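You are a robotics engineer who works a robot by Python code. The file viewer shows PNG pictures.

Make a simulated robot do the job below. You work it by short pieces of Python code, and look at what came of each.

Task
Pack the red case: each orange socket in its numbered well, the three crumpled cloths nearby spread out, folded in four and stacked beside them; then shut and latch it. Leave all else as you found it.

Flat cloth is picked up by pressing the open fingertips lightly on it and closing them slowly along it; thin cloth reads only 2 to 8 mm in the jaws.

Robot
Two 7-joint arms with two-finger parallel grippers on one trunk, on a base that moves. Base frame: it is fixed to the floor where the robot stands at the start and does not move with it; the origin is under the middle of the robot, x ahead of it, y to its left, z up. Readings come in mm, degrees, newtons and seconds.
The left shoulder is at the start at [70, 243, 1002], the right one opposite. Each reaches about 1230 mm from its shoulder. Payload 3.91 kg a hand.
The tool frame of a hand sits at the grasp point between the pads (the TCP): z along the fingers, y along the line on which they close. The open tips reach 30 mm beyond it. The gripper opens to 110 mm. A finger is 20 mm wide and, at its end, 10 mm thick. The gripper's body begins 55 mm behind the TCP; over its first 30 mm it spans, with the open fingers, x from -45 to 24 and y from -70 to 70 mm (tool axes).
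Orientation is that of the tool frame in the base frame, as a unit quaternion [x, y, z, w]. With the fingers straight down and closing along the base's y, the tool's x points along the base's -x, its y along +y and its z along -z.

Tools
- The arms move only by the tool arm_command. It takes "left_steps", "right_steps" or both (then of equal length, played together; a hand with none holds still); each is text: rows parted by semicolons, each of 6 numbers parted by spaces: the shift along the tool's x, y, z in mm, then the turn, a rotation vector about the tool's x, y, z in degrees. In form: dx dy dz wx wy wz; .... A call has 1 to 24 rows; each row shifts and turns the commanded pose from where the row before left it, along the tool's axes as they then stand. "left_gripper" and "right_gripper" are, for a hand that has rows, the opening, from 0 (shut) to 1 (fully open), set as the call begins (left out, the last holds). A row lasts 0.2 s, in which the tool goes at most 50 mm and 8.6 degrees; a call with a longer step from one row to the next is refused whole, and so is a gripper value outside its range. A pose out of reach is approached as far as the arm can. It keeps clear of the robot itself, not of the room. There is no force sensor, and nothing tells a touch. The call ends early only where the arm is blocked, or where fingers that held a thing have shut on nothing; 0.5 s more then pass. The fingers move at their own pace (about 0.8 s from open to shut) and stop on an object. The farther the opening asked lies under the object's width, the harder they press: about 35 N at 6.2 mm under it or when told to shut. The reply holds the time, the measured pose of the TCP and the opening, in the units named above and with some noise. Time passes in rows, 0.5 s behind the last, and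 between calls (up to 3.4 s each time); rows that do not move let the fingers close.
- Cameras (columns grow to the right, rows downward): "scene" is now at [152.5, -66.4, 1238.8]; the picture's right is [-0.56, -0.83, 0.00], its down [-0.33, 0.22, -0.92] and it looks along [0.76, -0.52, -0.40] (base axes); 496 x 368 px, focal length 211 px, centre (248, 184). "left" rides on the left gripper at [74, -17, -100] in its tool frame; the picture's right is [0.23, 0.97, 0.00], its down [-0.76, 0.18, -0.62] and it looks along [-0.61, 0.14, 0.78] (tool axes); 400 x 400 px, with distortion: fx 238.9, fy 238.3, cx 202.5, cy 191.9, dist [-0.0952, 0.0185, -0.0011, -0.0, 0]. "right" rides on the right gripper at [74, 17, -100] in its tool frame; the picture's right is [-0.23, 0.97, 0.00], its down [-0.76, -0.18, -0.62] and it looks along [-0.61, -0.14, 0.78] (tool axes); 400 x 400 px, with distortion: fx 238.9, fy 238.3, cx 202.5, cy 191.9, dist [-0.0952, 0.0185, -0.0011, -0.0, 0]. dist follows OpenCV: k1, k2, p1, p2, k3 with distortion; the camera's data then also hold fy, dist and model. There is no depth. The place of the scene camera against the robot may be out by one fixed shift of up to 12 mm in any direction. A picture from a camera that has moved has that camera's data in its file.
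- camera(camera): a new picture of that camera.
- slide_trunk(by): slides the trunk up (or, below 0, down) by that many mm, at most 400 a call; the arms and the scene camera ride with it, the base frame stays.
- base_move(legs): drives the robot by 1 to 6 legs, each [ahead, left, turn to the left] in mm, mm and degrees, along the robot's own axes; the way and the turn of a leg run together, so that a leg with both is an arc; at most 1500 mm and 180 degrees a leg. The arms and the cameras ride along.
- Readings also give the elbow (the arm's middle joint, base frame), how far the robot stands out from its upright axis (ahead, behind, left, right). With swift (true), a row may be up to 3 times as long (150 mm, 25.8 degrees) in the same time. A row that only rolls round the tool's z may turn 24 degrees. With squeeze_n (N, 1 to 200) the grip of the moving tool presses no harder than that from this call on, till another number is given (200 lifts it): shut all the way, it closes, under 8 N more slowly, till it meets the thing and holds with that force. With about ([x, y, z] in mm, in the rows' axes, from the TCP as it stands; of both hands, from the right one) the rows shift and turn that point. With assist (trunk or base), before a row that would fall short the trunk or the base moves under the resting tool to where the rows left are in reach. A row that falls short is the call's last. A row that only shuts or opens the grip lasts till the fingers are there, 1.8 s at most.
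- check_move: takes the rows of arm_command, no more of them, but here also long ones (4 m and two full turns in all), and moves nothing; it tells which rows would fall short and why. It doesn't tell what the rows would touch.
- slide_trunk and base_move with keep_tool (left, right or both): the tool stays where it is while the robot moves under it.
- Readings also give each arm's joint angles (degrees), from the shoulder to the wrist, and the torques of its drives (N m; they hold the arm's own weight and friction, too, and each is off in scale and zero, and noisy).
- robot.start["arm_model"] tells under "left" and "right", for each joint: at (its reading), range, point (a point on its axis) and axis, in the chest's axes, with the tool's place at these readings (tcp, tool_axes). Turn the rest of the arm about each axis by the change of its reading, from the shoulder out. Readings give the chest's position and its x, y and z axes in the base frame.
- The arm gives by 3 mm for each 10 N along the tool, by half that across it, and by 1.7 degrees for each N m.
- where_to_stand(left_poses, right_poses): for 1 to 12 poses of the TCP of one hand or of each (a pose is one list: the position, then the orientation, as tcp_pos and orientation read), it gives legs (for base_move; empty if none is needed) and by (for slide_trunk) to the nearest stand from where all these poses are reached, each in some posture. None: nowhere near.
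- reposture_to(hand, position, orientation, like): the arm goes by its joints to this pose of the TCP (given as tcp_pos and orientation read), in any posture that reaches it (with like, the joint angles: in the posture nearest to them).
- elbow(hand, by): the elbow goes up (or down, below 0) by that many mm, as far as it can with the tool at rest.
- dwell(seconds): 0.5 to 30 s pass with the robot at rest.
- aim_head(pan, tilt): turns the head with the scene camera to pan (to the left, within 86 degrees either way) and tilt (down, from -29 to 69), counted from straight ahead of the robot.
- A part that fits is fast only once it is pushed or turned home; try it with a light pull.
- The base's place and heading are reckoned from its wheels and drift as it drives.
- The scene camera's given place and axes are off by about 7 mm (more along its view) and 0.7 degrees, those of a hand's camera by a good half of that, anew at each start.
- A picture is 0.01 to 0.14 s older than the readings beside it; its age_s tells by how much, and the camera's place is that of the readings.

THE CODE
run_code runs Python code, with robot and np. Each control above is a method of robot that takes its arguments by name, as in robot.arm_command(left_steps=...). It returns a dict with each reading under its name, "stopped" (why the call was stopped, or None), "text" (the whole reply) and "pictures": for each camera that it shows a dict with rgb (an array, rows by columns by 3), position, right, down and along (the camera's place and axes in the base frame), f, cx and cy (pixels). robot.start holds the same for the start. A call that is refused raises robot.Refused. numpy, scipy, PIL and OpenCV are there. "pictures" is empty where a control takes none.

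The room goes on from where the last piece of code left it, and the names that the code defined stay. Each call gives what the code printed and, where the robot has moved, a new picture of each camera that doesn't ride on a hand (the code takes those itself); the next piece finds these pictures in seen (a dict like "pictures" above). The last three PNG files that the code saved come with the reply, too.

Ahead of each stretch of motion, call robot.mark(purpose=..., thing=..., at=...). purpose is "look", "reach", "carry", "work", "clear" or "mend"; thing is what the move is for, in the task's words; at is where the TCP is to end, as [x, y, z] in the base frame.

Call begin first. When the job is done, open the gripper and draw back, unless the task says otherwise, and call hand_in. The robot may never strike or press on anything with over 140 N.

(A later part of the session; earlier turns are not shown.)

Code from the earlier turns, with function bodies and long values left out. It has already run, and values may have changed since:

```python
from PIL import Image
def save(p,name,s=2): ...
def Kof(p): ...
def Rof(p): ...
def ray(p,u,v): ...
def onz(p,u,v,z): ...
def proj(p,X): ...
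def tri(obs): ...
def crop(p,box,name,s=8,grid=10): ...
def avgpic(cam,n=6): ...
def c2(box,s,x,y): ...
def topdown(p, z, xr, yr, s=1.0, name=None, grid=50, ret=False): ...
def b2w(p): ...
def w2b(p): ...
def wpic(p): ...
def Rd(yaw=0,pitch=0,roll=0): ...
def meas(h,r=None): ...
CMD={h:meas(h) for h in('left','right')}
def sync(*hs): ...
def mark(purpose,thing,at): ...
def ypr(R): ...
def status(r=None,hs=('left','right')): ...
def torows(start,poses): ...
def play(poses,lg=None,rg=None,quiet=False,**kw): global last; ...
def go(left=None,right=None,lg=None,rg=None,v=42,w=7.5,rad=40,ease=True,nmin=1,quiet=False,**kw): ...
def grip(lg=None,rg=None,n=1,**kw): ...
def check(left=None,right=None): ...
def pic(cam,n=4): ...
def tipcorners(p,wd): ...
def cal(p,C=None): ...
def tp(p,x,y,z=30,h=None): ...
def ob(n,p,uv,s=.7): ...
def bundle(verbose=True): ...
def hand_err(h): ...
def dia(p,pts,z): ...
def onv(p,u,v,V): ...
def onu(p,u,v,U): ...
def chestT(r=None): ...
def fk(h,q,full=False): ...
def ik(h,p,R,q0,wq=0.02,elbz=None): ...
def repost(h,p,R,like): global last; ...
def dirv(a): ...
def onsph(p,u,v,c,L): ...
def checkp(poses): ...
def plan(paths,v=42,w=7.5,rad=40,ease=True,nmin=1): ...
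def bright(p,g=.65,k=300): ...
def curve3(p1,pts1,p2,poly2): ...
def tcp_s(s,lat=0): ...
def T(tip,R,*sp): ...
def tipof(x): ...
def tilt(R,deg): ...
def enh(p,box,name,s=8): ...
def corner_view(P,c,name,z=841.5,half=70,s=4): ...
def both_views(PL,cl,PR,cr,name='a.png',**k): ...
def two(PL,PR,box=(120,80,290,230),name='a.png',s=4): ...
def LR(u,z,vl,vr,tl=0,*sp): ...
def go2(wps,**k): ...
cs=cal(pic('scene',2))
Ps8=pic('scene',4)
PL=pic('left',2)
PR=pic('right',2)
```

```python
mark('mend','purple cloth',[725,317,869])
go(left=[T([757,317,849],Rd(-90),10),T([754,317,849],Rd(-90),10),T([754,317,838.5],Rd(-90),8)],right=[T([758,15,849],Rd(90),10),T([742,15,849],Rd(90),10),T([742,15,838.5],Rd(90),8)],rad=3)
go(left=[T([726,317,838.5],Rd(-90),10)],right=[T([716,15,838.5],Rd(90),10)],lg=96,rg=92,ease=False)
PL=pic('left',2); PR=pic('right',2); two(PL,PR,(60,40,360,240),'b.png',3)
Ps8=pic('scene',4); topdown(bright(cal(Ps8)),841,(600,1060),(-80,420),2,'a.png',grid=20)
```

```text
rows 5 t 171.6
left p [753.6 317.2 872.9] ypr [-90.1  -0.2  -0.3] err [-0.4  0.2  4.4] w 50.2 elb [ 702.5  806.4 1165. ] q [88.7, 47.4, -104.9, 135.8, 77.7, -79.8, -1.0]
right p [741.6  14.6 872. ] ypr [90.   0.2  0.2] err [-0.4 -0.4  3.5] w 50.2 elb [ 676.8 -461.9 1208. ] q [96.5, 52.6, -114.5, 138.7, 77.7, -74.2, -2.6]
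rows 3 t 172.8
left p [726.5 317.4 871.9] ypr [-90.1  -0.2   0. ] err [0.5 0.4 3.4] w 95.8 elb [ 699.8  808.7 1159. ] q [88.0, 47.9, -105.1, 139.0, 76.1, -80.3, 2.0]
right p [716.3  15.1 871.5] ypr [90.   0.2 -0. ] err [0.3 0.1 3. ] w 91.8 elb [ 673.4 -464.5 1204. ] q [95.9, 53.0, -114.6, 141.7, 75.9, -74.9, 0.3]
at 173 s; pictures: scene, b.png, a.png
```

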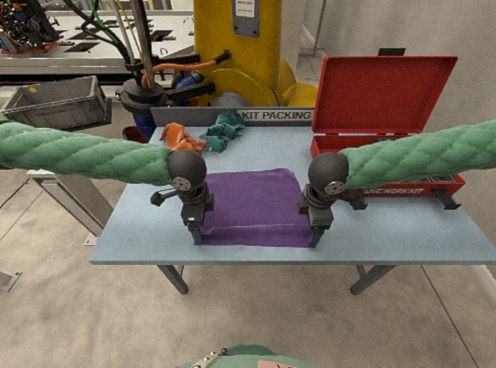

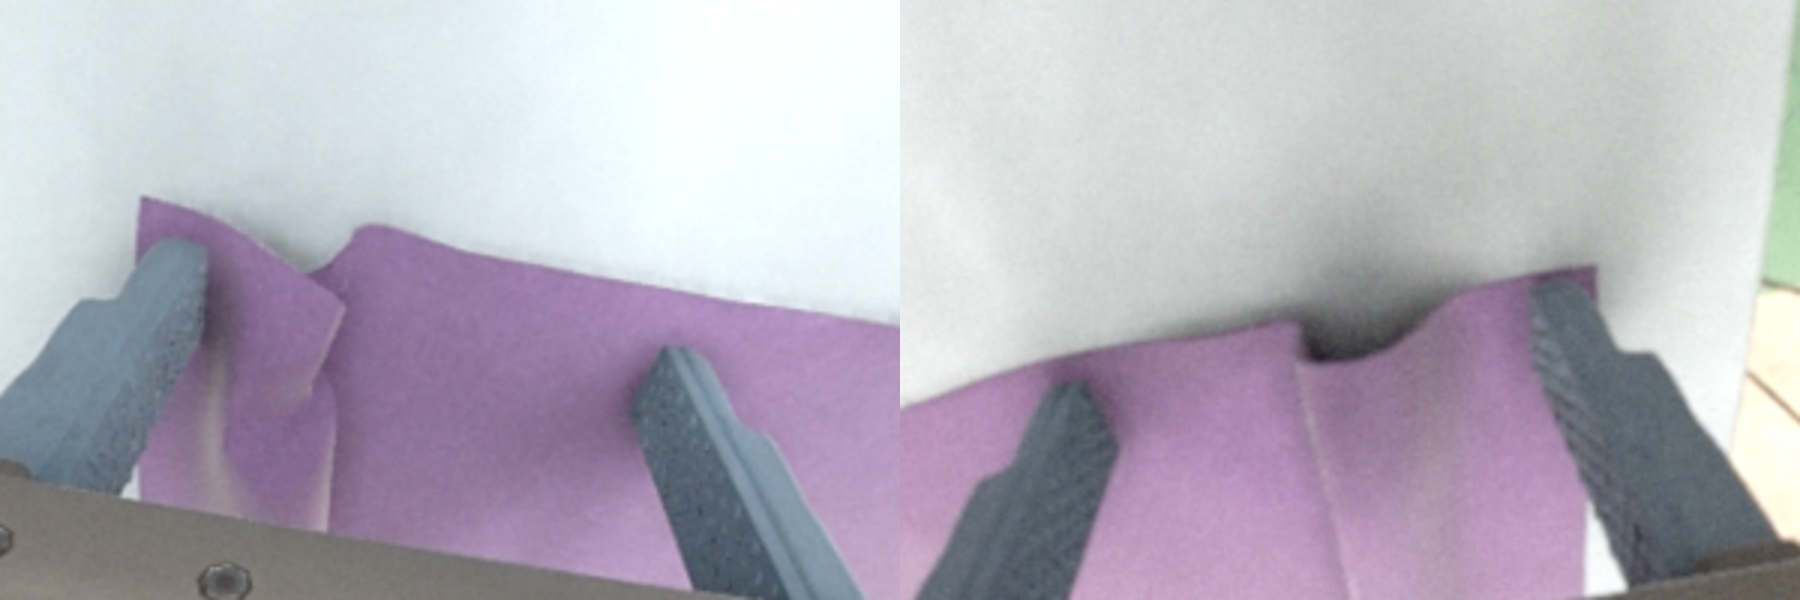

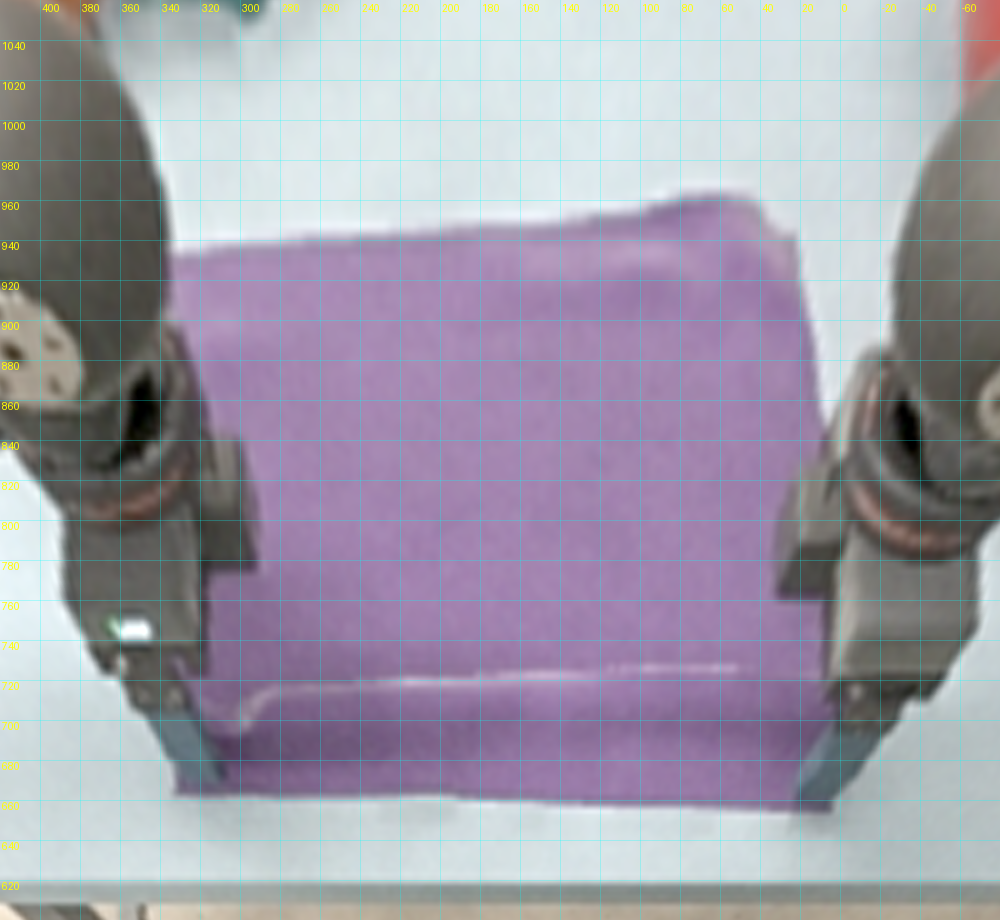

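```python
crL,crR=cal(PL),cal(PR)
print([onz(crL,60+x/3,40+y/3,z) for x,y,z in[(140,197,842),(215,222,842),(345,305,858),(365,226,842)]])
print([onz(crR,60+(x-900)/3,40+y/3,z) for x,y,z in[(1596,266,842),(1455,297,842),(1305,360,856),(1295,321,842)]])
mark('mend','purple cloth',[730,312,868.5])
go(left=[T([724,316,858],Rd(-90),12),T([708,312,858],Rd(-90),7),T([708,312,838.5],Rd(-90),8)],right=[T([715,16,858],Rd(90),12),T([707,22,858],Rd(90),7),T([707,22,838.5],Rd(90),8)],rad=3,quiet=False) if False else None
```

```text
[array([666.2, 332.6, 842. ]), array([680.5, 330.6, 842. ]), array([707.8, 327. , 858. ]), array([708.7, 336. , 842. ])]
[array([656.5,   4.1, 842. ]), array([683.7,   4.8, 842. ]), array([713. ,   3.7, 856. ]), array([715.1,   2.9, 842. ])]
at 173 s; pictures: none, as the robot has not moved
```

```python
go(left=[T([724,316,862],Rd(-90),14)],right=[T([715,18,862],Rd(90),14)],quiet=True)
go(left=[T([701,314,860],Rd(-90),10),T([701,314,838.5],Rd(-90),9)],right=[T([701,36,860],Rd(90),10),T([701,36,838.5],Rd(90),9)],lg=42,rg=46,rad=3)
PL=pic('left',2); PR=pic('right',2); two(PL,PR,(60,40,360,240),'c.png',3)
go(left=[T([726,314,838.5],Rd(-90),9)],right=[T([722,36,838.5],Rd(90),9)],lg=96,rg=84,ease=False)
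PL=pic('left',2); PR=pic('right',2); two(PL,PR,(60,40,360,240),'b.png',3)
Ps8=pic('scene',4); topdown(bright(cal(Ps8)),841,(600,1060),(-80,420),2,'a.png',grid=20)
```

```text
rows 6 t 175.7
left p [701.1 314.4 871.7] ypr [-90.1  -0.2   0.2] err [0.1 0.4 3.2] w 61.7 elb [ 702.4  805.4 1157. ] q [87.7, 47.4, -105.8, 141.7, 74.6, -80.8, 5.3]
right p [701.2  36.5 871.4] ypr [90.   0.   0.2] err [0.2 0.5 2.9] w 53.0 elb [ 694.9 -445.  1202. ] q [95.2, 49.9, -114.2, 142.7, 75.4, -75.2, 4.5]
rows 3 t 177.6
left p [724.7 314.3 871.4] ypr [-90.1   0.1   0.6] err [-1.3  0.3  2.9] w 95.5 elb [ 701.5  806.5 1158. ] q [87.8, 47.5, -105.1, 139.2, 75.3, -80.2, 2.7]
right p [721.1  36.9 871.5] ypr [90.1  0.   0.2] err [-0.9  0.9  3. ] w 84.3 elb [ 696.1 -444.1 1203. ] q [95.4, 49.8, -113.6, 140.5, 76.7, -75.0, 2.2]
at 178 s; pictures: scene, c.png, b.png, a.png
```

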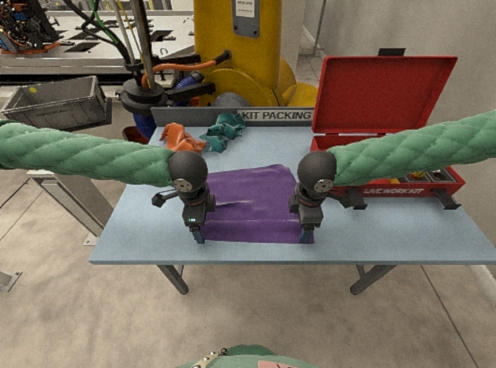

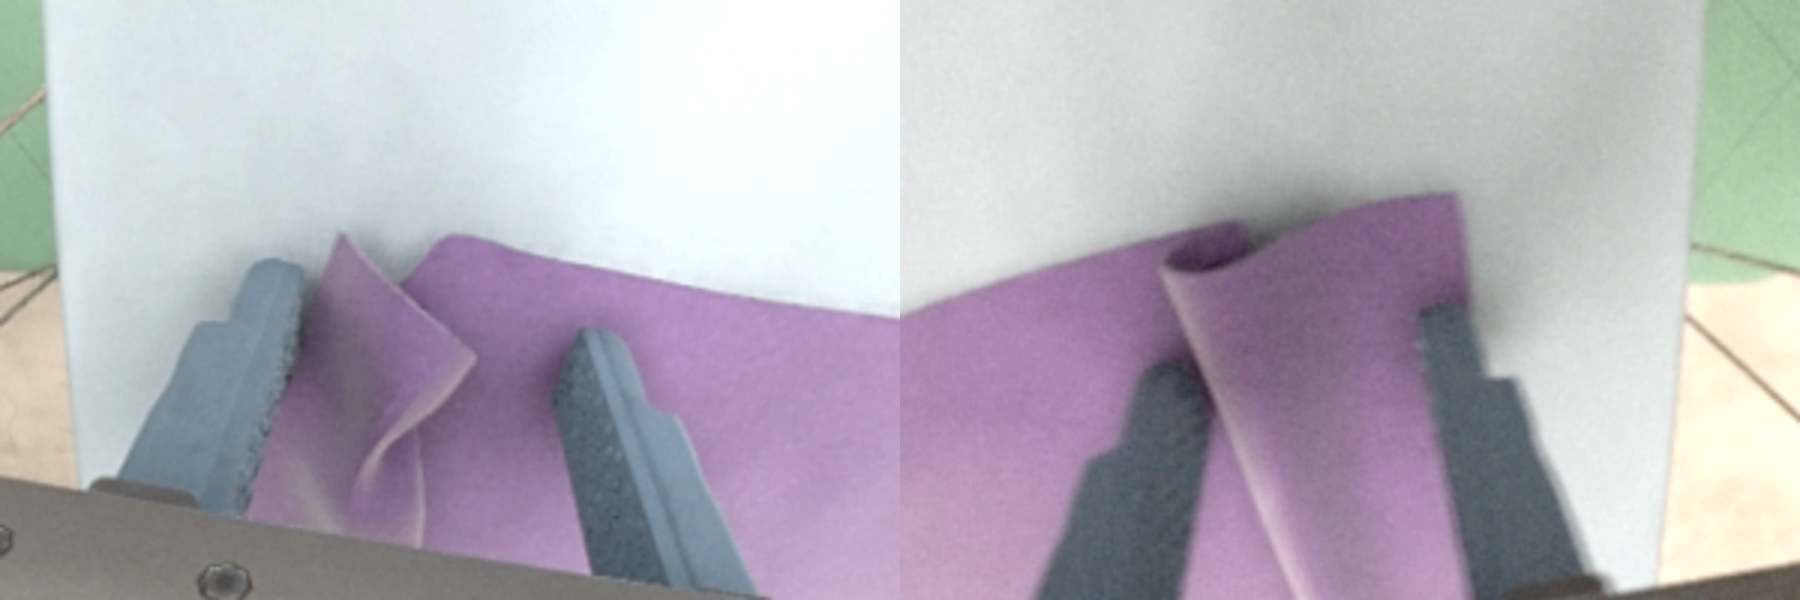

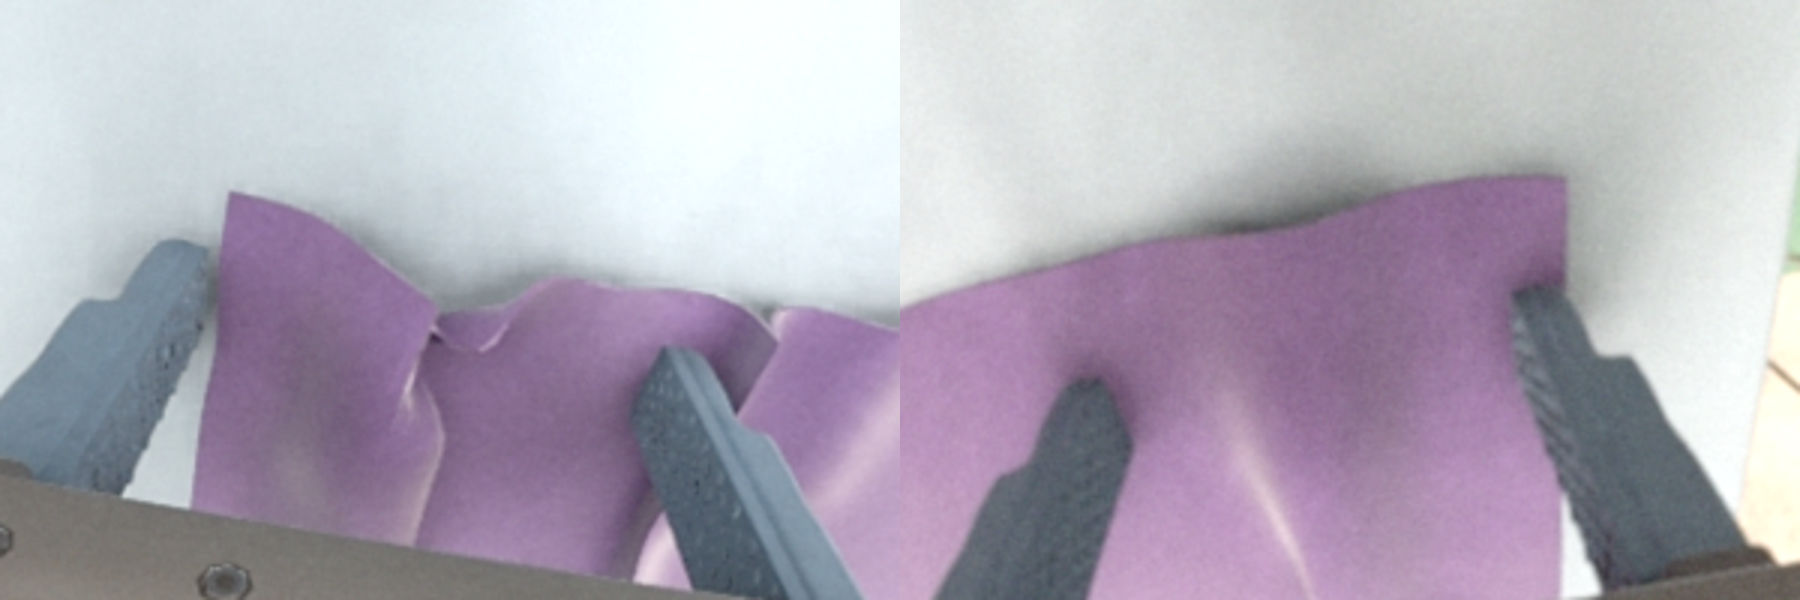

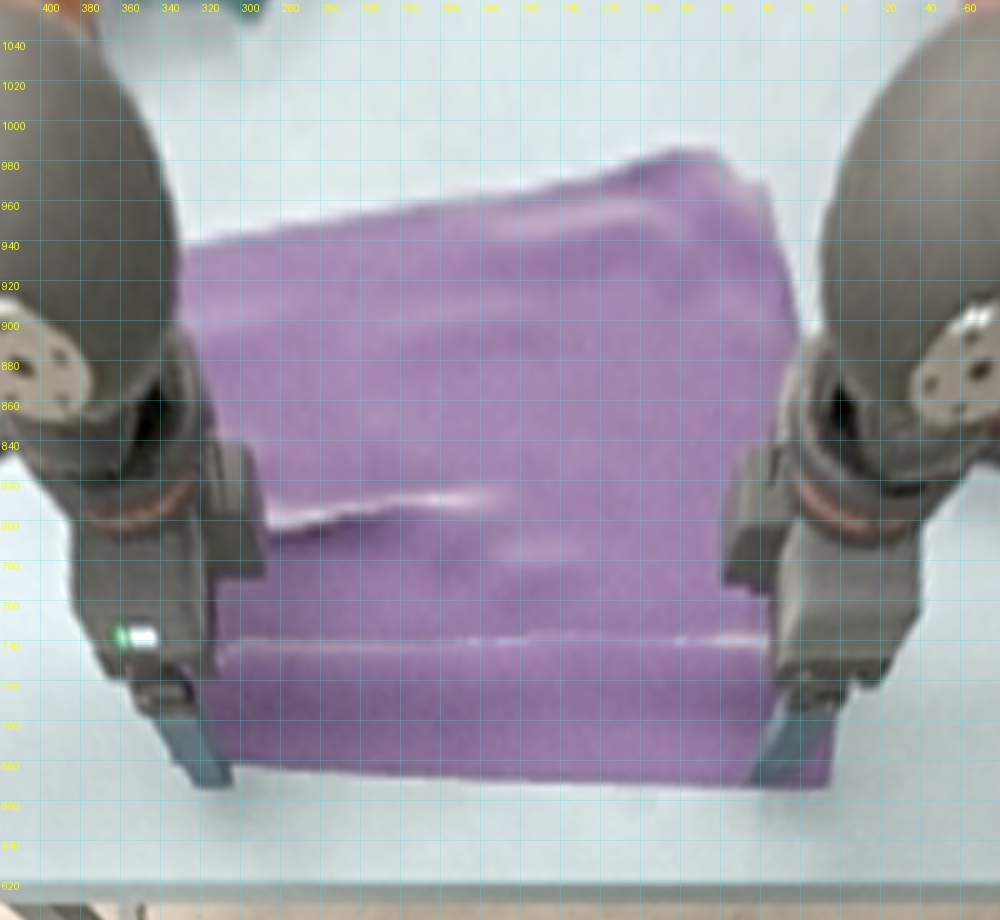

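```python
mark('mend','purple cloth',[922,303,868])
go(left=[T([725,314,868],Rd(-90),16)],right=[T([724,38,868],Rd(90),16)],quiet=True)
go(left=[T([712,314,876],Rd(-90)),T([692,316,862],Rd(-90)),T([692,316,838],Rd(-90),10)],right=[T([890,110,890],Rd(90)),T([920,300,866],Rd(90)),T([921,302,838],Rd(90),10)],lg=0,rg=0,squeeze_n=200,rad=25)
PL=pic('left',2); PR=pic('right',2); two(PL,PR,(60,40,360,240),'c.png',3)
```

```text
rows 13 t 181.8
left p [691.4 317.6 871.9] ypr [-90.1   0.1  -0.1] err [-0.6  1.6  3.9] w 0.0 elb [ 699.7  807.8 1156. ] q [87.9, 47.7, -105.9, 143.0, 74.7, -80.8, 6.2]
right p [921.  303.3 871.4] ypr [89.8 -0.  -0.2] err [0.  1.3 3.4] w 0.0 elb [ 845.8 -176.4 1202. ] q [93.5, 17.1, -106.2, 103.7, 89.0, -74.3, -3.0]
at 182 s; pictures: scene, c.png
```

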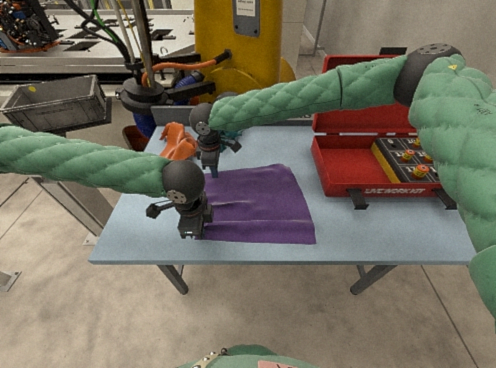

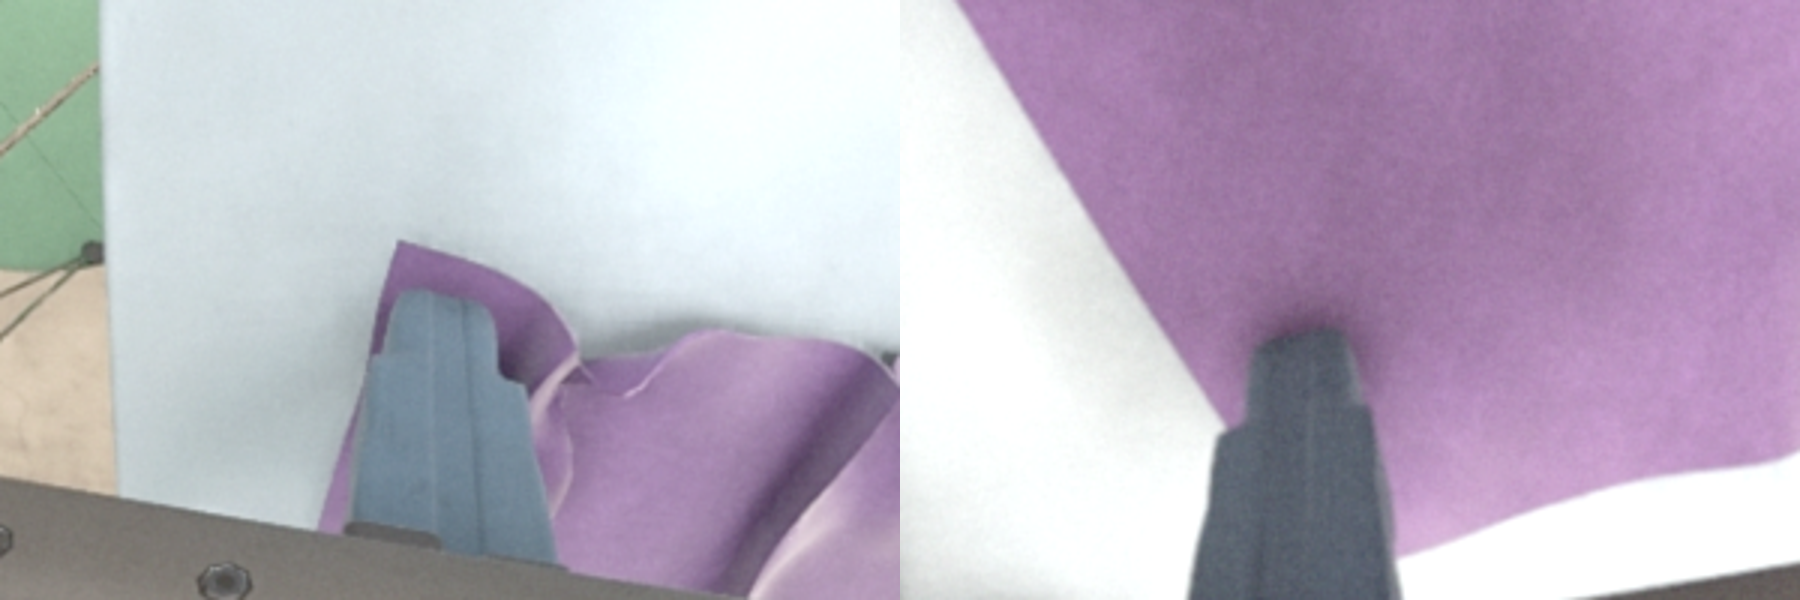

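```python
mark('mend','purple cloth',[993,290,868])
go(right=[T([993,290,838],Rd(90),12)])
PL=pic('left',2); PR=pic('right',2); two(PL,PR,(60,40,360,240),'c.png',3)
Ps8=pic('scene',4); topdown(bright(cal(Ps8)),841,(600,1060),(-80,420),2,'a.png',grid=20)
```

```text
rows 8 t 183.7
right p [993.6 291.7 871.5] ypr [89.8  0.2 -0. ] err [0.6 1.7 3.5] w 0.0 elb [ 847.  -174.5 1196. ] q [92.7, 16.9, -105.5, 94.8, 90.9, -74.9, -11.8]
at 184 s; pictures: scene, c.png, a.png
```

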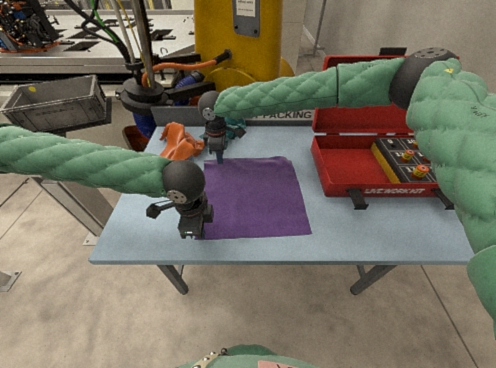

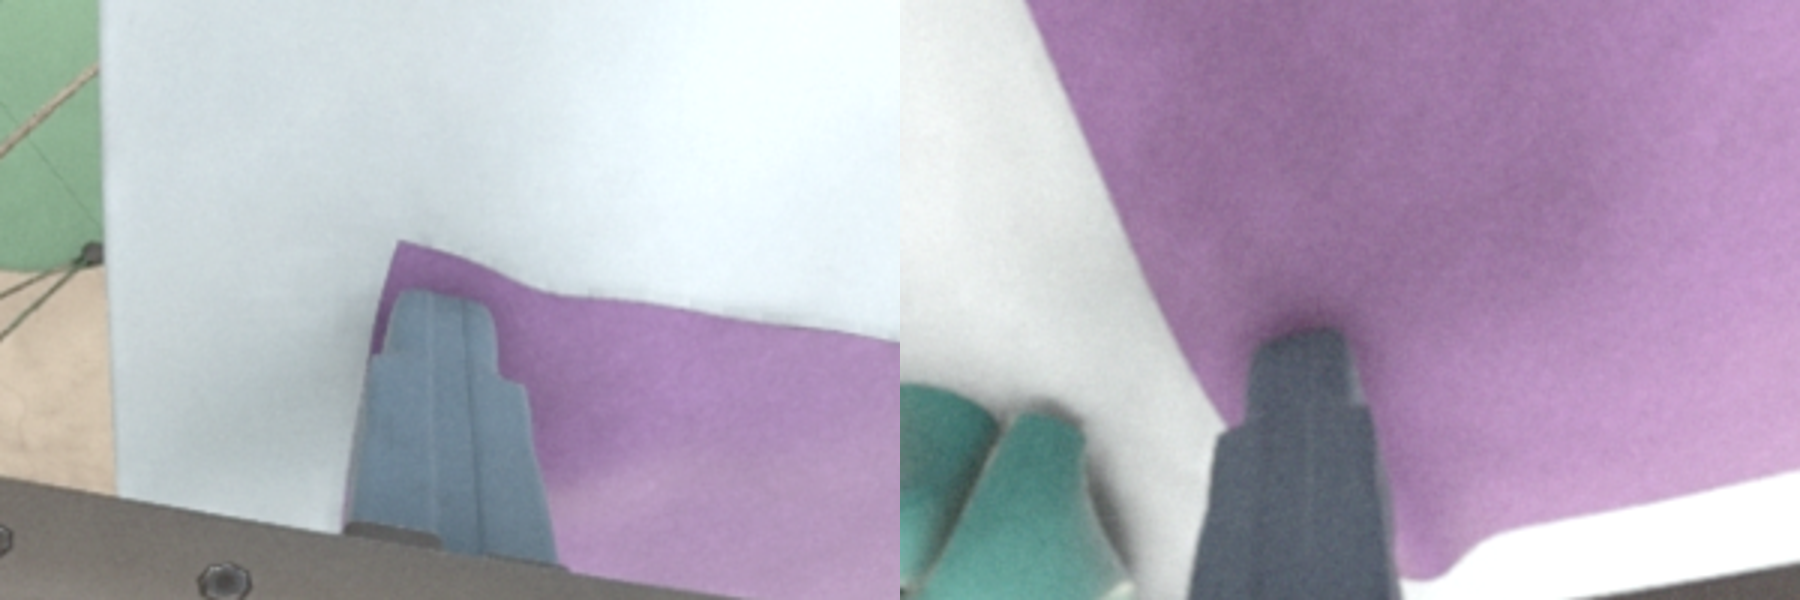

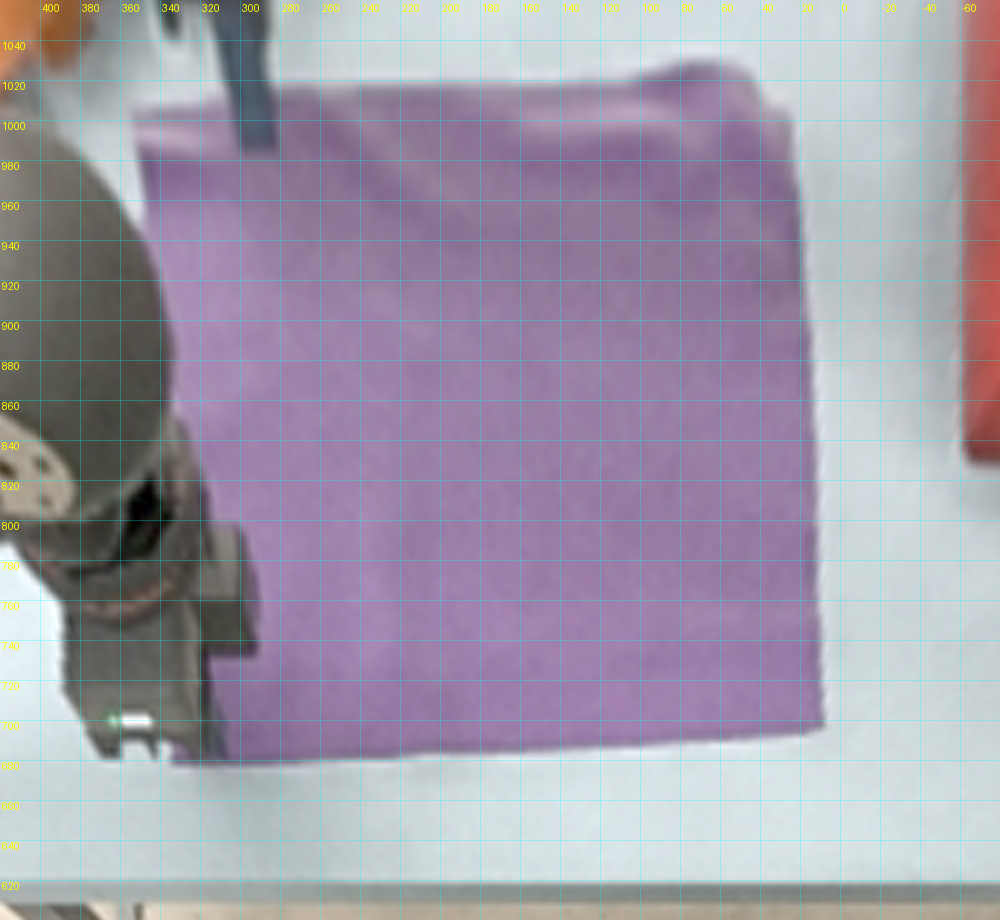

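```python
for h in('left','right'): CMD[h]=(CMD[h][0]+[0,1.0,0],CMD[h][1])
tl=np.array([700,172,880.]); tr=np.array([1005,188,880.])
mark('reach','purple cloth',tl+[0,0,30])
go(left=[T([696,312,880],Rd(-88),20),T([700,250,900],Rd(-50)),T(tl,Rd(3))],right=[T([994,288,880],Rd(88),20),T([1000,240,900],Rd(50)),T(tr,Rd(3))],lg=52,rg=52,w=8.4,rad=25)
PL=pic('left',3); PR=pic('right',3)
topdown(bright(cal(PL)),841.5,(650,850),(-20,380),3,'a.png',grid=20)
topdown(bright(cal(PR)),841.5,(900,1080),(-20,380),3,'b.png',grid=20)
```

```text
rows 14 t 187.0
left p [698.6 171.1 911.5] ypr [3.1 0.1 0.2] err [-1.4 -0.9  1.5] w 51.5 elb [ 804.9  655.8 1144. ] q [86.1, 28.2, -97.0, 136.0, 80.7, -86.8, 111.0]
right p [1005.7  187.2  910.4] ypr [ 2.8 -0.3  0. ] err [ 0.7 -0.8  0.4] w 52.4 elb [ 816.  -263.4 1234. ] q [97.3, 26.7, -107.3, 100.4, 93.8, -75.1, 70.0]
at 187 s; pictures: scene, a.png, b.png
```

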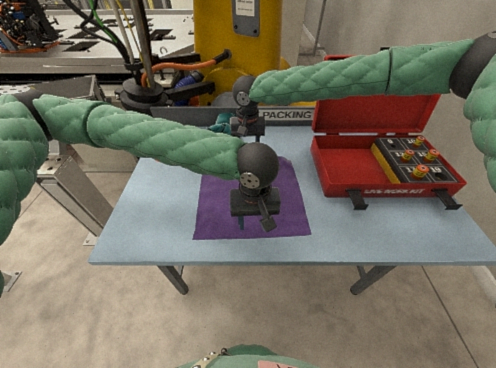

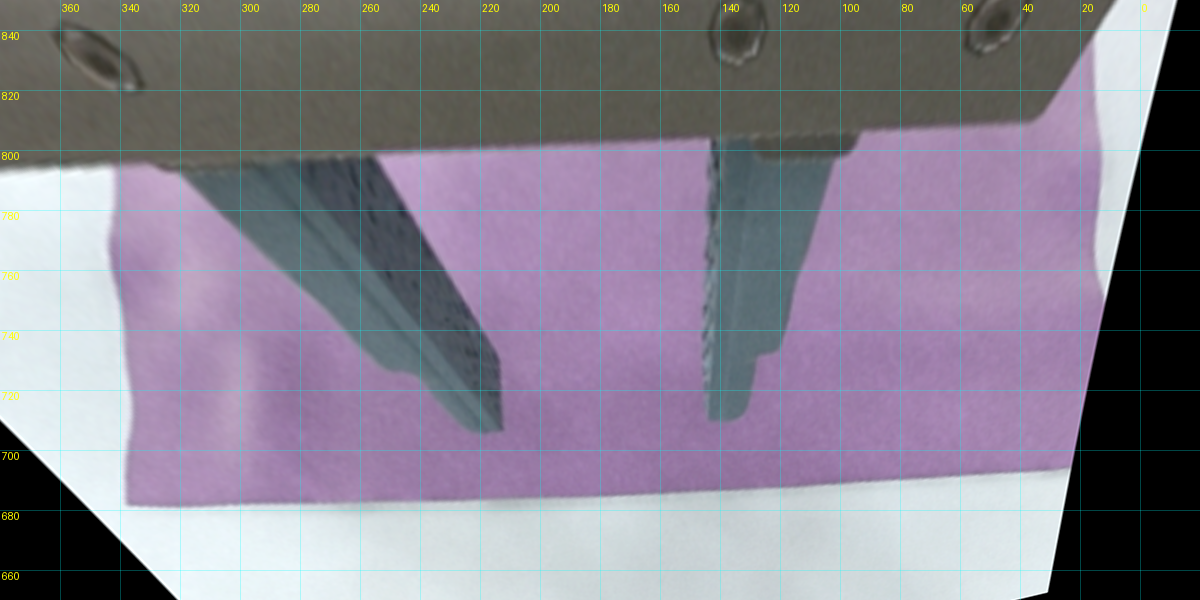

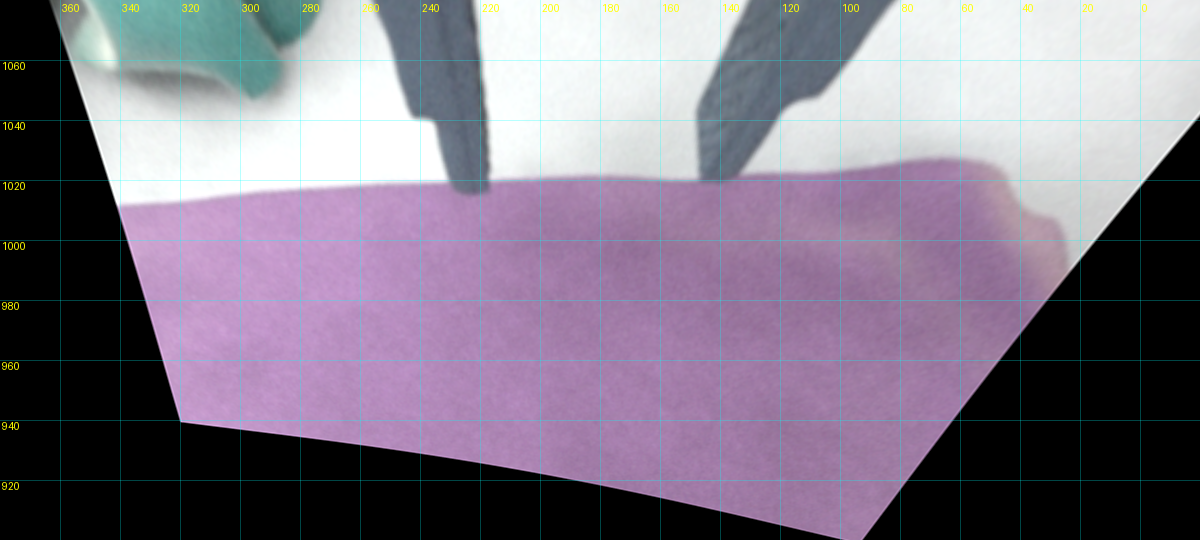

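```python
def resync_soft(h,k=1.0):
    # fold the steady offset of a free hand into my copy of its aim
    CMD[h]=(CMD[h][0]+k*(meas(h)[0]-CMD[h][0]),CMD[h][1])
CMD['left']=(CMD['left'][0]+[-1,-.8,.5],CMD['left'][1]); CMD['right']=(CMD['right'][0]+[.5,-.7,0],CMD['right'][1])
mark('work','purple cloth',[700,173,869])
go(left=[T([700,173,850],Rd(3),20),T([700,173,839],Rd(3),9)],right=[T([1005,188,850],Rd(3),20),T([1005,188,838.7],Rd(3),9)],rad=3)
grip(lg=0,rg=0,squeeze_n=25)
PL=pic('left',2); PR=pic('right',2); two(PL,PR)
```

```text
rows 4 t 188.3
left p [700.2 173.2 872. ] ypr [3.  0.2 0.1] err [0.2 0.2 3. ] w 51.8 elb [ 800.2  658.4 1119. ] q [83.2, 28.4, -99.9, 134.9, 75.8, -85.4, 110.1]
right p [1004.6  187.5  871.6] ypr [ 2.8  0.1 -0. ] err [-0.4 -0.5  2.9] w 52.4 elb [ 819.6 -258.8 1216. ] q [95.0, 26.1, -108.9, 99.7, 91.1, -72.6, 70.5]
rows 1 t 190.8
left p [700.5 173.7 871.9] ypr [ 3.1  0.1 -0.2] err [0.5 0.7 2.9] w 2.5 elb [ 799.5  660.5 1118. ] q [83.1, 28.7, -99.7, 134.9, 75.7, -85.2, 110.0]
right p [1005.   187.9  871.5] ypr [ 2.6 -0.   0. ] err [-0.  -0.1  2.8] w 2.5 elb [ 820.7 -257.9 1215. ] q [95.0, 26.0, -108.8, 99.6, 91.2, -72.7, 70.6]
at 191 s; pictures: scene, a.png
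```

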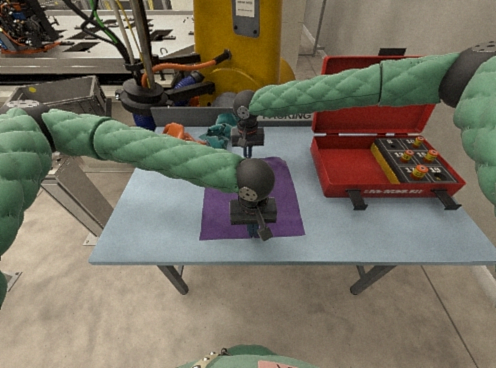

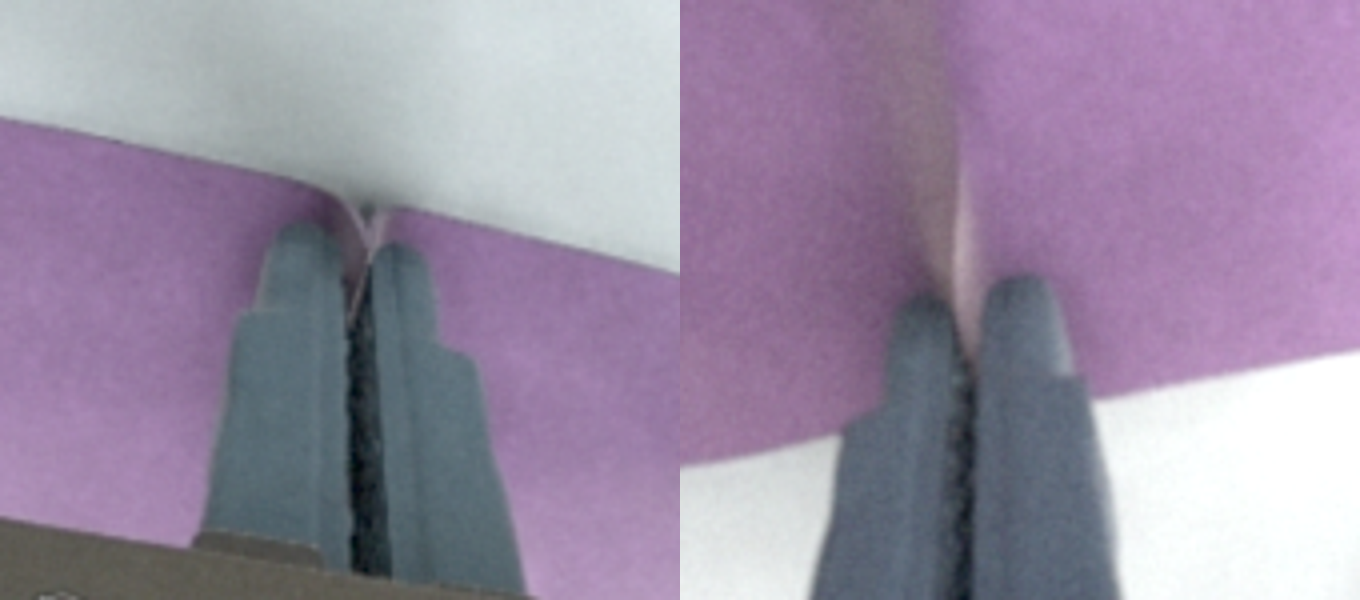

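```python
def NF(un,uf,v,z,roll=0,*sp,yaw=0): return T([un,v,z],Rd(yaw,0,roll),*sp),T([uf,v,z],Rd(yaw,0,roll),*sp)
mark('work','purple cloth',[700,275,1045])
go2([(T([700,185,920],Rd(2),25),T([1005,196,920],Rd(2),25)),NF(700,1005,275,1015,0,28)],ease='soft',rad=40)
Ps8=pic('scene',1); crop(bright(Ps8),(150,70,310,260),'a.png',5)
PL=pic('left',1); PR=pic('right',1); two(PL,PR,(60,0,360,240),'b.png',3)
```

```text
rows 12 t 194.3
left p [ 700.2  275.4 1045.3] ypr [-0.   0.   0.1] err [0.2 0.4 0.3] w 2.5 elb [ 731.5  771.6 1226. ] q [95.8, 42.7, -86.8, 142.1, 97.7, -91.3, 99.2]
right p [1005.3  274.3 1046.2] ypr [-0.  -0.2 -0.1] err [ 0.3 -0.7  1.2] w 2.5 elb [ 827.2 -196.3 1303. ] q [104.1, 19.3, -101.3, 95.6, 102.3, -82.3, 74.7]
at 195 s; pictures: scene, a.png, b.png
```

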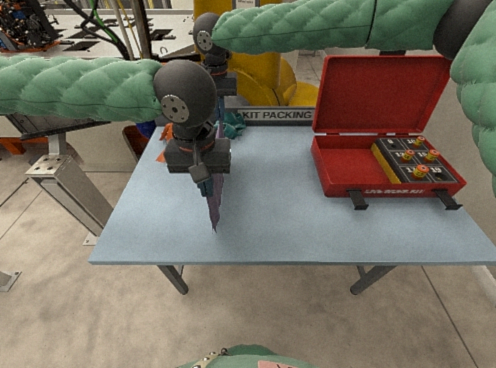

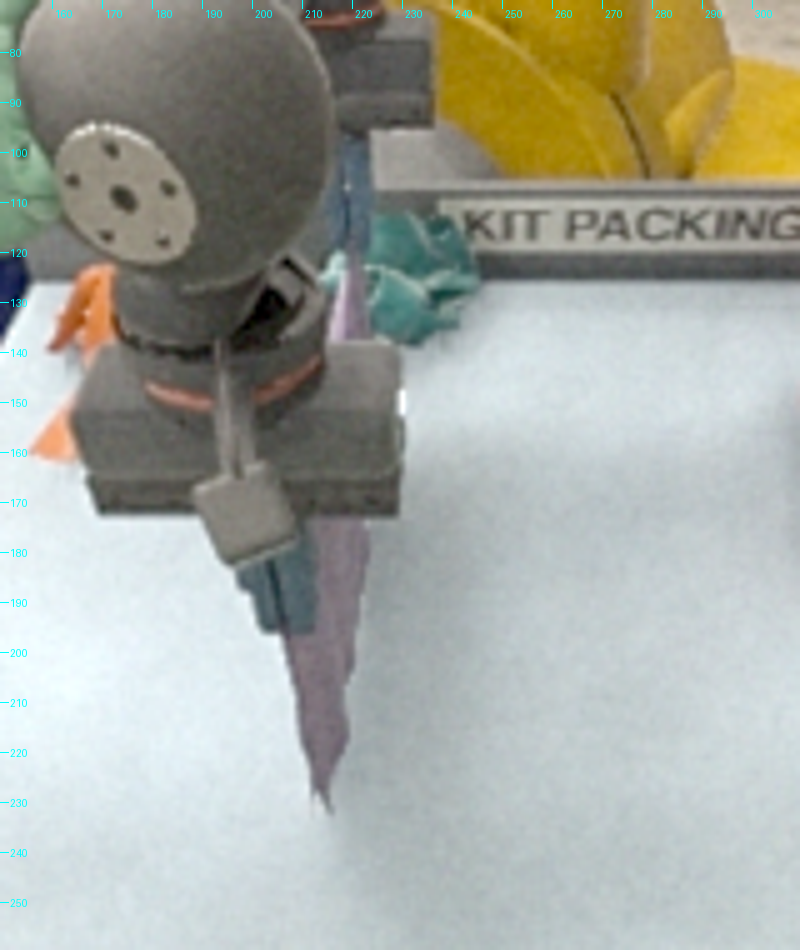

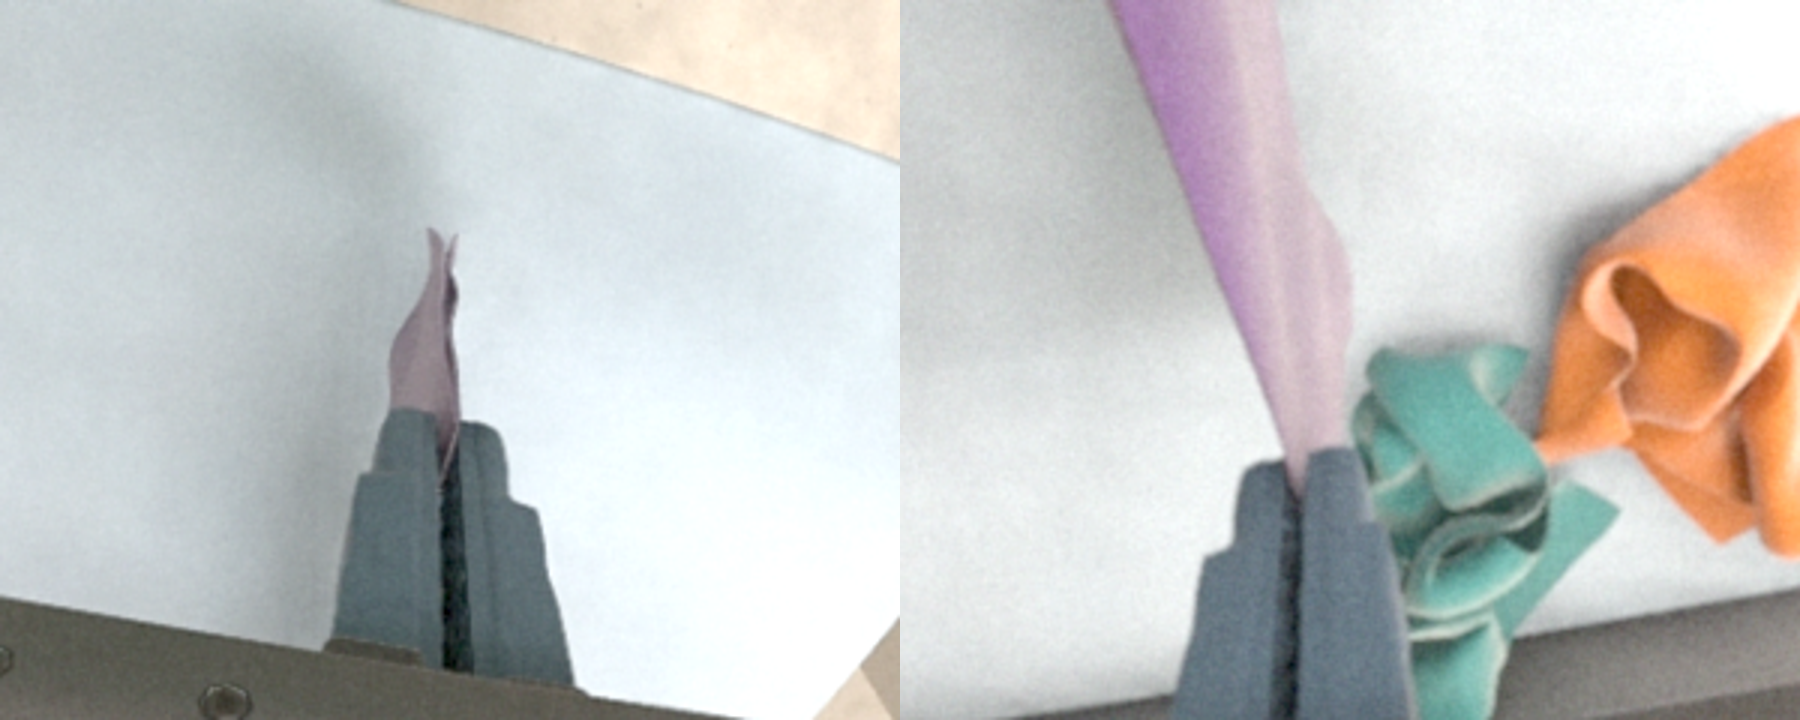

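```python
wps=[NF(700,1005,240,990,0,22),NF(700,1005,195,945,8,26),NF(700,1005,92,854,27,26)]
pl_=plan({'left':[w[0] for w in wps],'right':[w[1] for w in wps]},rad=20); checkp(pl_)
mark('work','purple cloth',wps[-1][0][0])
play(pl_)
PL=pic('left',1); PR=pic('right',1); two(PL,PR,(60,0,400,240),'b.png',2)
Ps8=pic('scene',3); topdown(bright(cal(Ps8)),843,(600,1060),(-80,420),2,'a.png',grid=20)
```

```text
every row is in reach
rows 12 t 198.5
left p [700.5  78.1 881.2] ypr [ 0.1 -0.2 26.8] err [ 0.5 -0.3  0.5] w 2.5 elb [ 855.7  446.  1198. ] q [92.8, 5.2, -107.1, 119.7, 94.5, -98.5, 113.9]
right p [1004.8   77.6  881.9] ypr [-0.1 -0.2 26.9] err [-0.2 -0.8  1.2] w 2.5 elb [ 723.8 -415.3 1157. ] q [87.3, 45.8, -99.8, 105.5, 99.9, -56.2, 55.0]
at 199 s; pictures: scene, b.png, a.png
```

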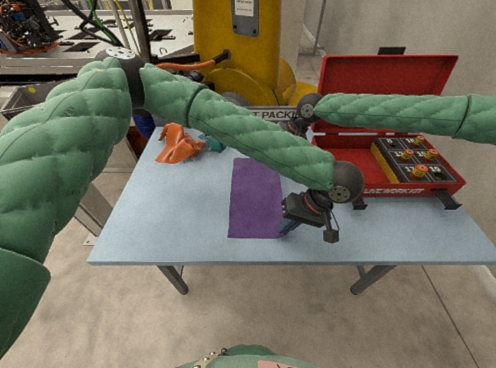

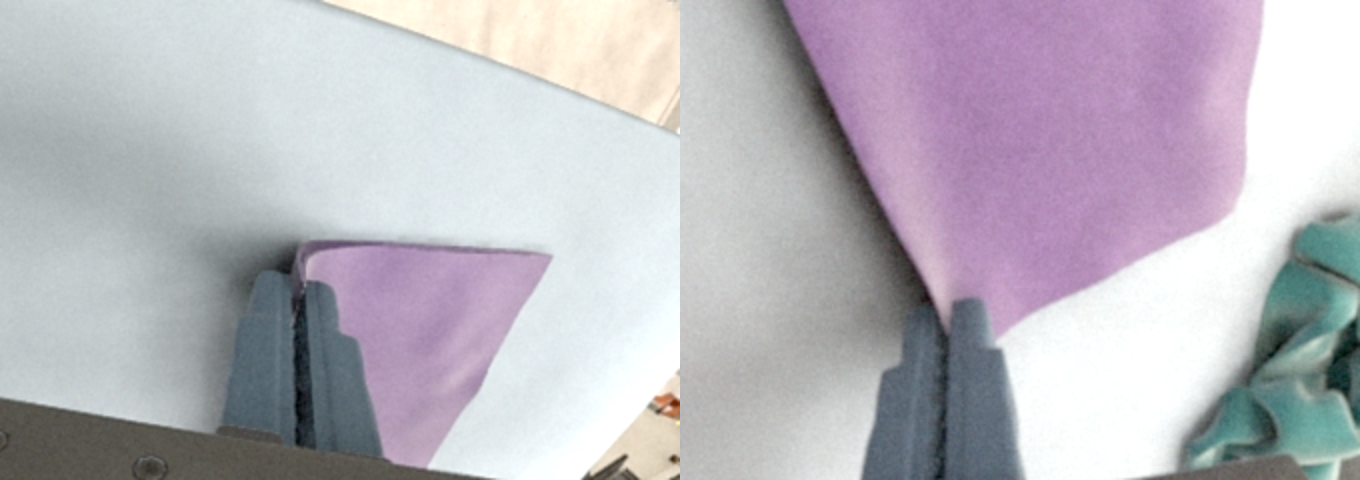

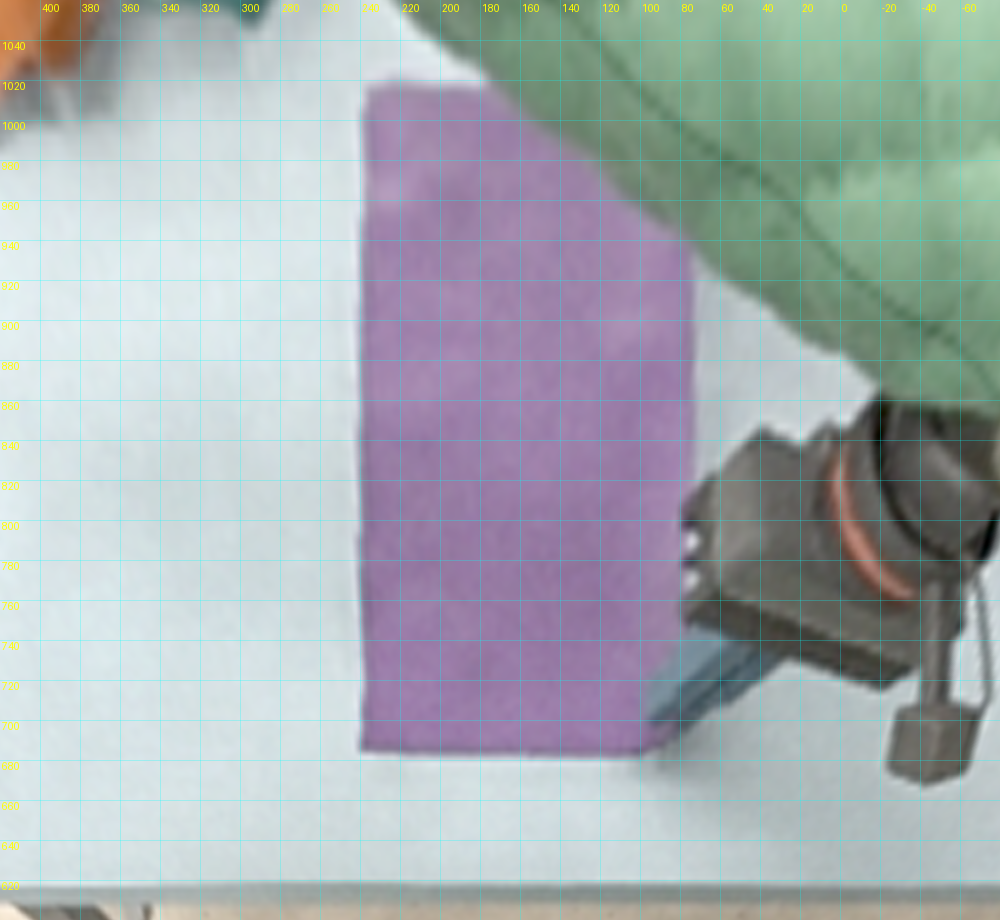

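```python
mark('clear','purple cloth',[700,55,915])
grip(lg=26,rg=26,quiet=True)
go2([NF(700,1005,68,858,27,16),NF(700,1005,66,895,20,22)],rad=10,quiet=True)
tl=np.array([851,225,878.]); tr=np.array([851,89,878.])
pl_=plan({'left':[T([745,205,905],Rd(-45)),T([815,228,900],Rd(-85)),T(tl,Rd(-90,3))],'right':[T([975,70,905],Rd(45)),T([895,84,900],Rd(85)),T(tr,Rd(90,3))]},w=8.4,rad=30); checkp(pl_)
mark('reach','purple cloth',tl+[0,0,30])
play(pl_,lg=52,rg=52)
PL=pic('left',3); PR=pic('right',3)
ims=[]
for P,vr in((PL,(170,290)),(PR,(20,140))):
    topdown(bright(cal(P)),844,(660,1040),vr,2.5,'t.png',grid=20); ims.append(np.array(Image.open('t.png')))
Image.fromarray(np.hstack(ims)).save('a.png')
Ps8=pic('scene',3); topdown(bright(cal(Ps8)),843,(600,1060),(-80,420),2,'b.png',grid=20)
```

```text
every row is in reach
rows 13 t 205.4
left p [851.2 225.3 908.8] ypr [-89.9   2.8  -0.1] err [ 0.2 -1.2  0.8] w 51.5 elb [ 768.1  724.8 1184. ] q [91.2, 36.4, -100.5, 122.5, 85.2, -78.3, -4.1]
right p [851.2  86.4 909.4] ypr [89.7  3.1  0.1] err [ 0.2 -1.   1.4] w 51.5 elb [ 735.8 -399.6 1216. ] q [96.2, 43.6, -106.5, 125.3, 86.7, -74.4, -7.9]
at 205 s; pictures: scene, t.png, a.png, b.png
```

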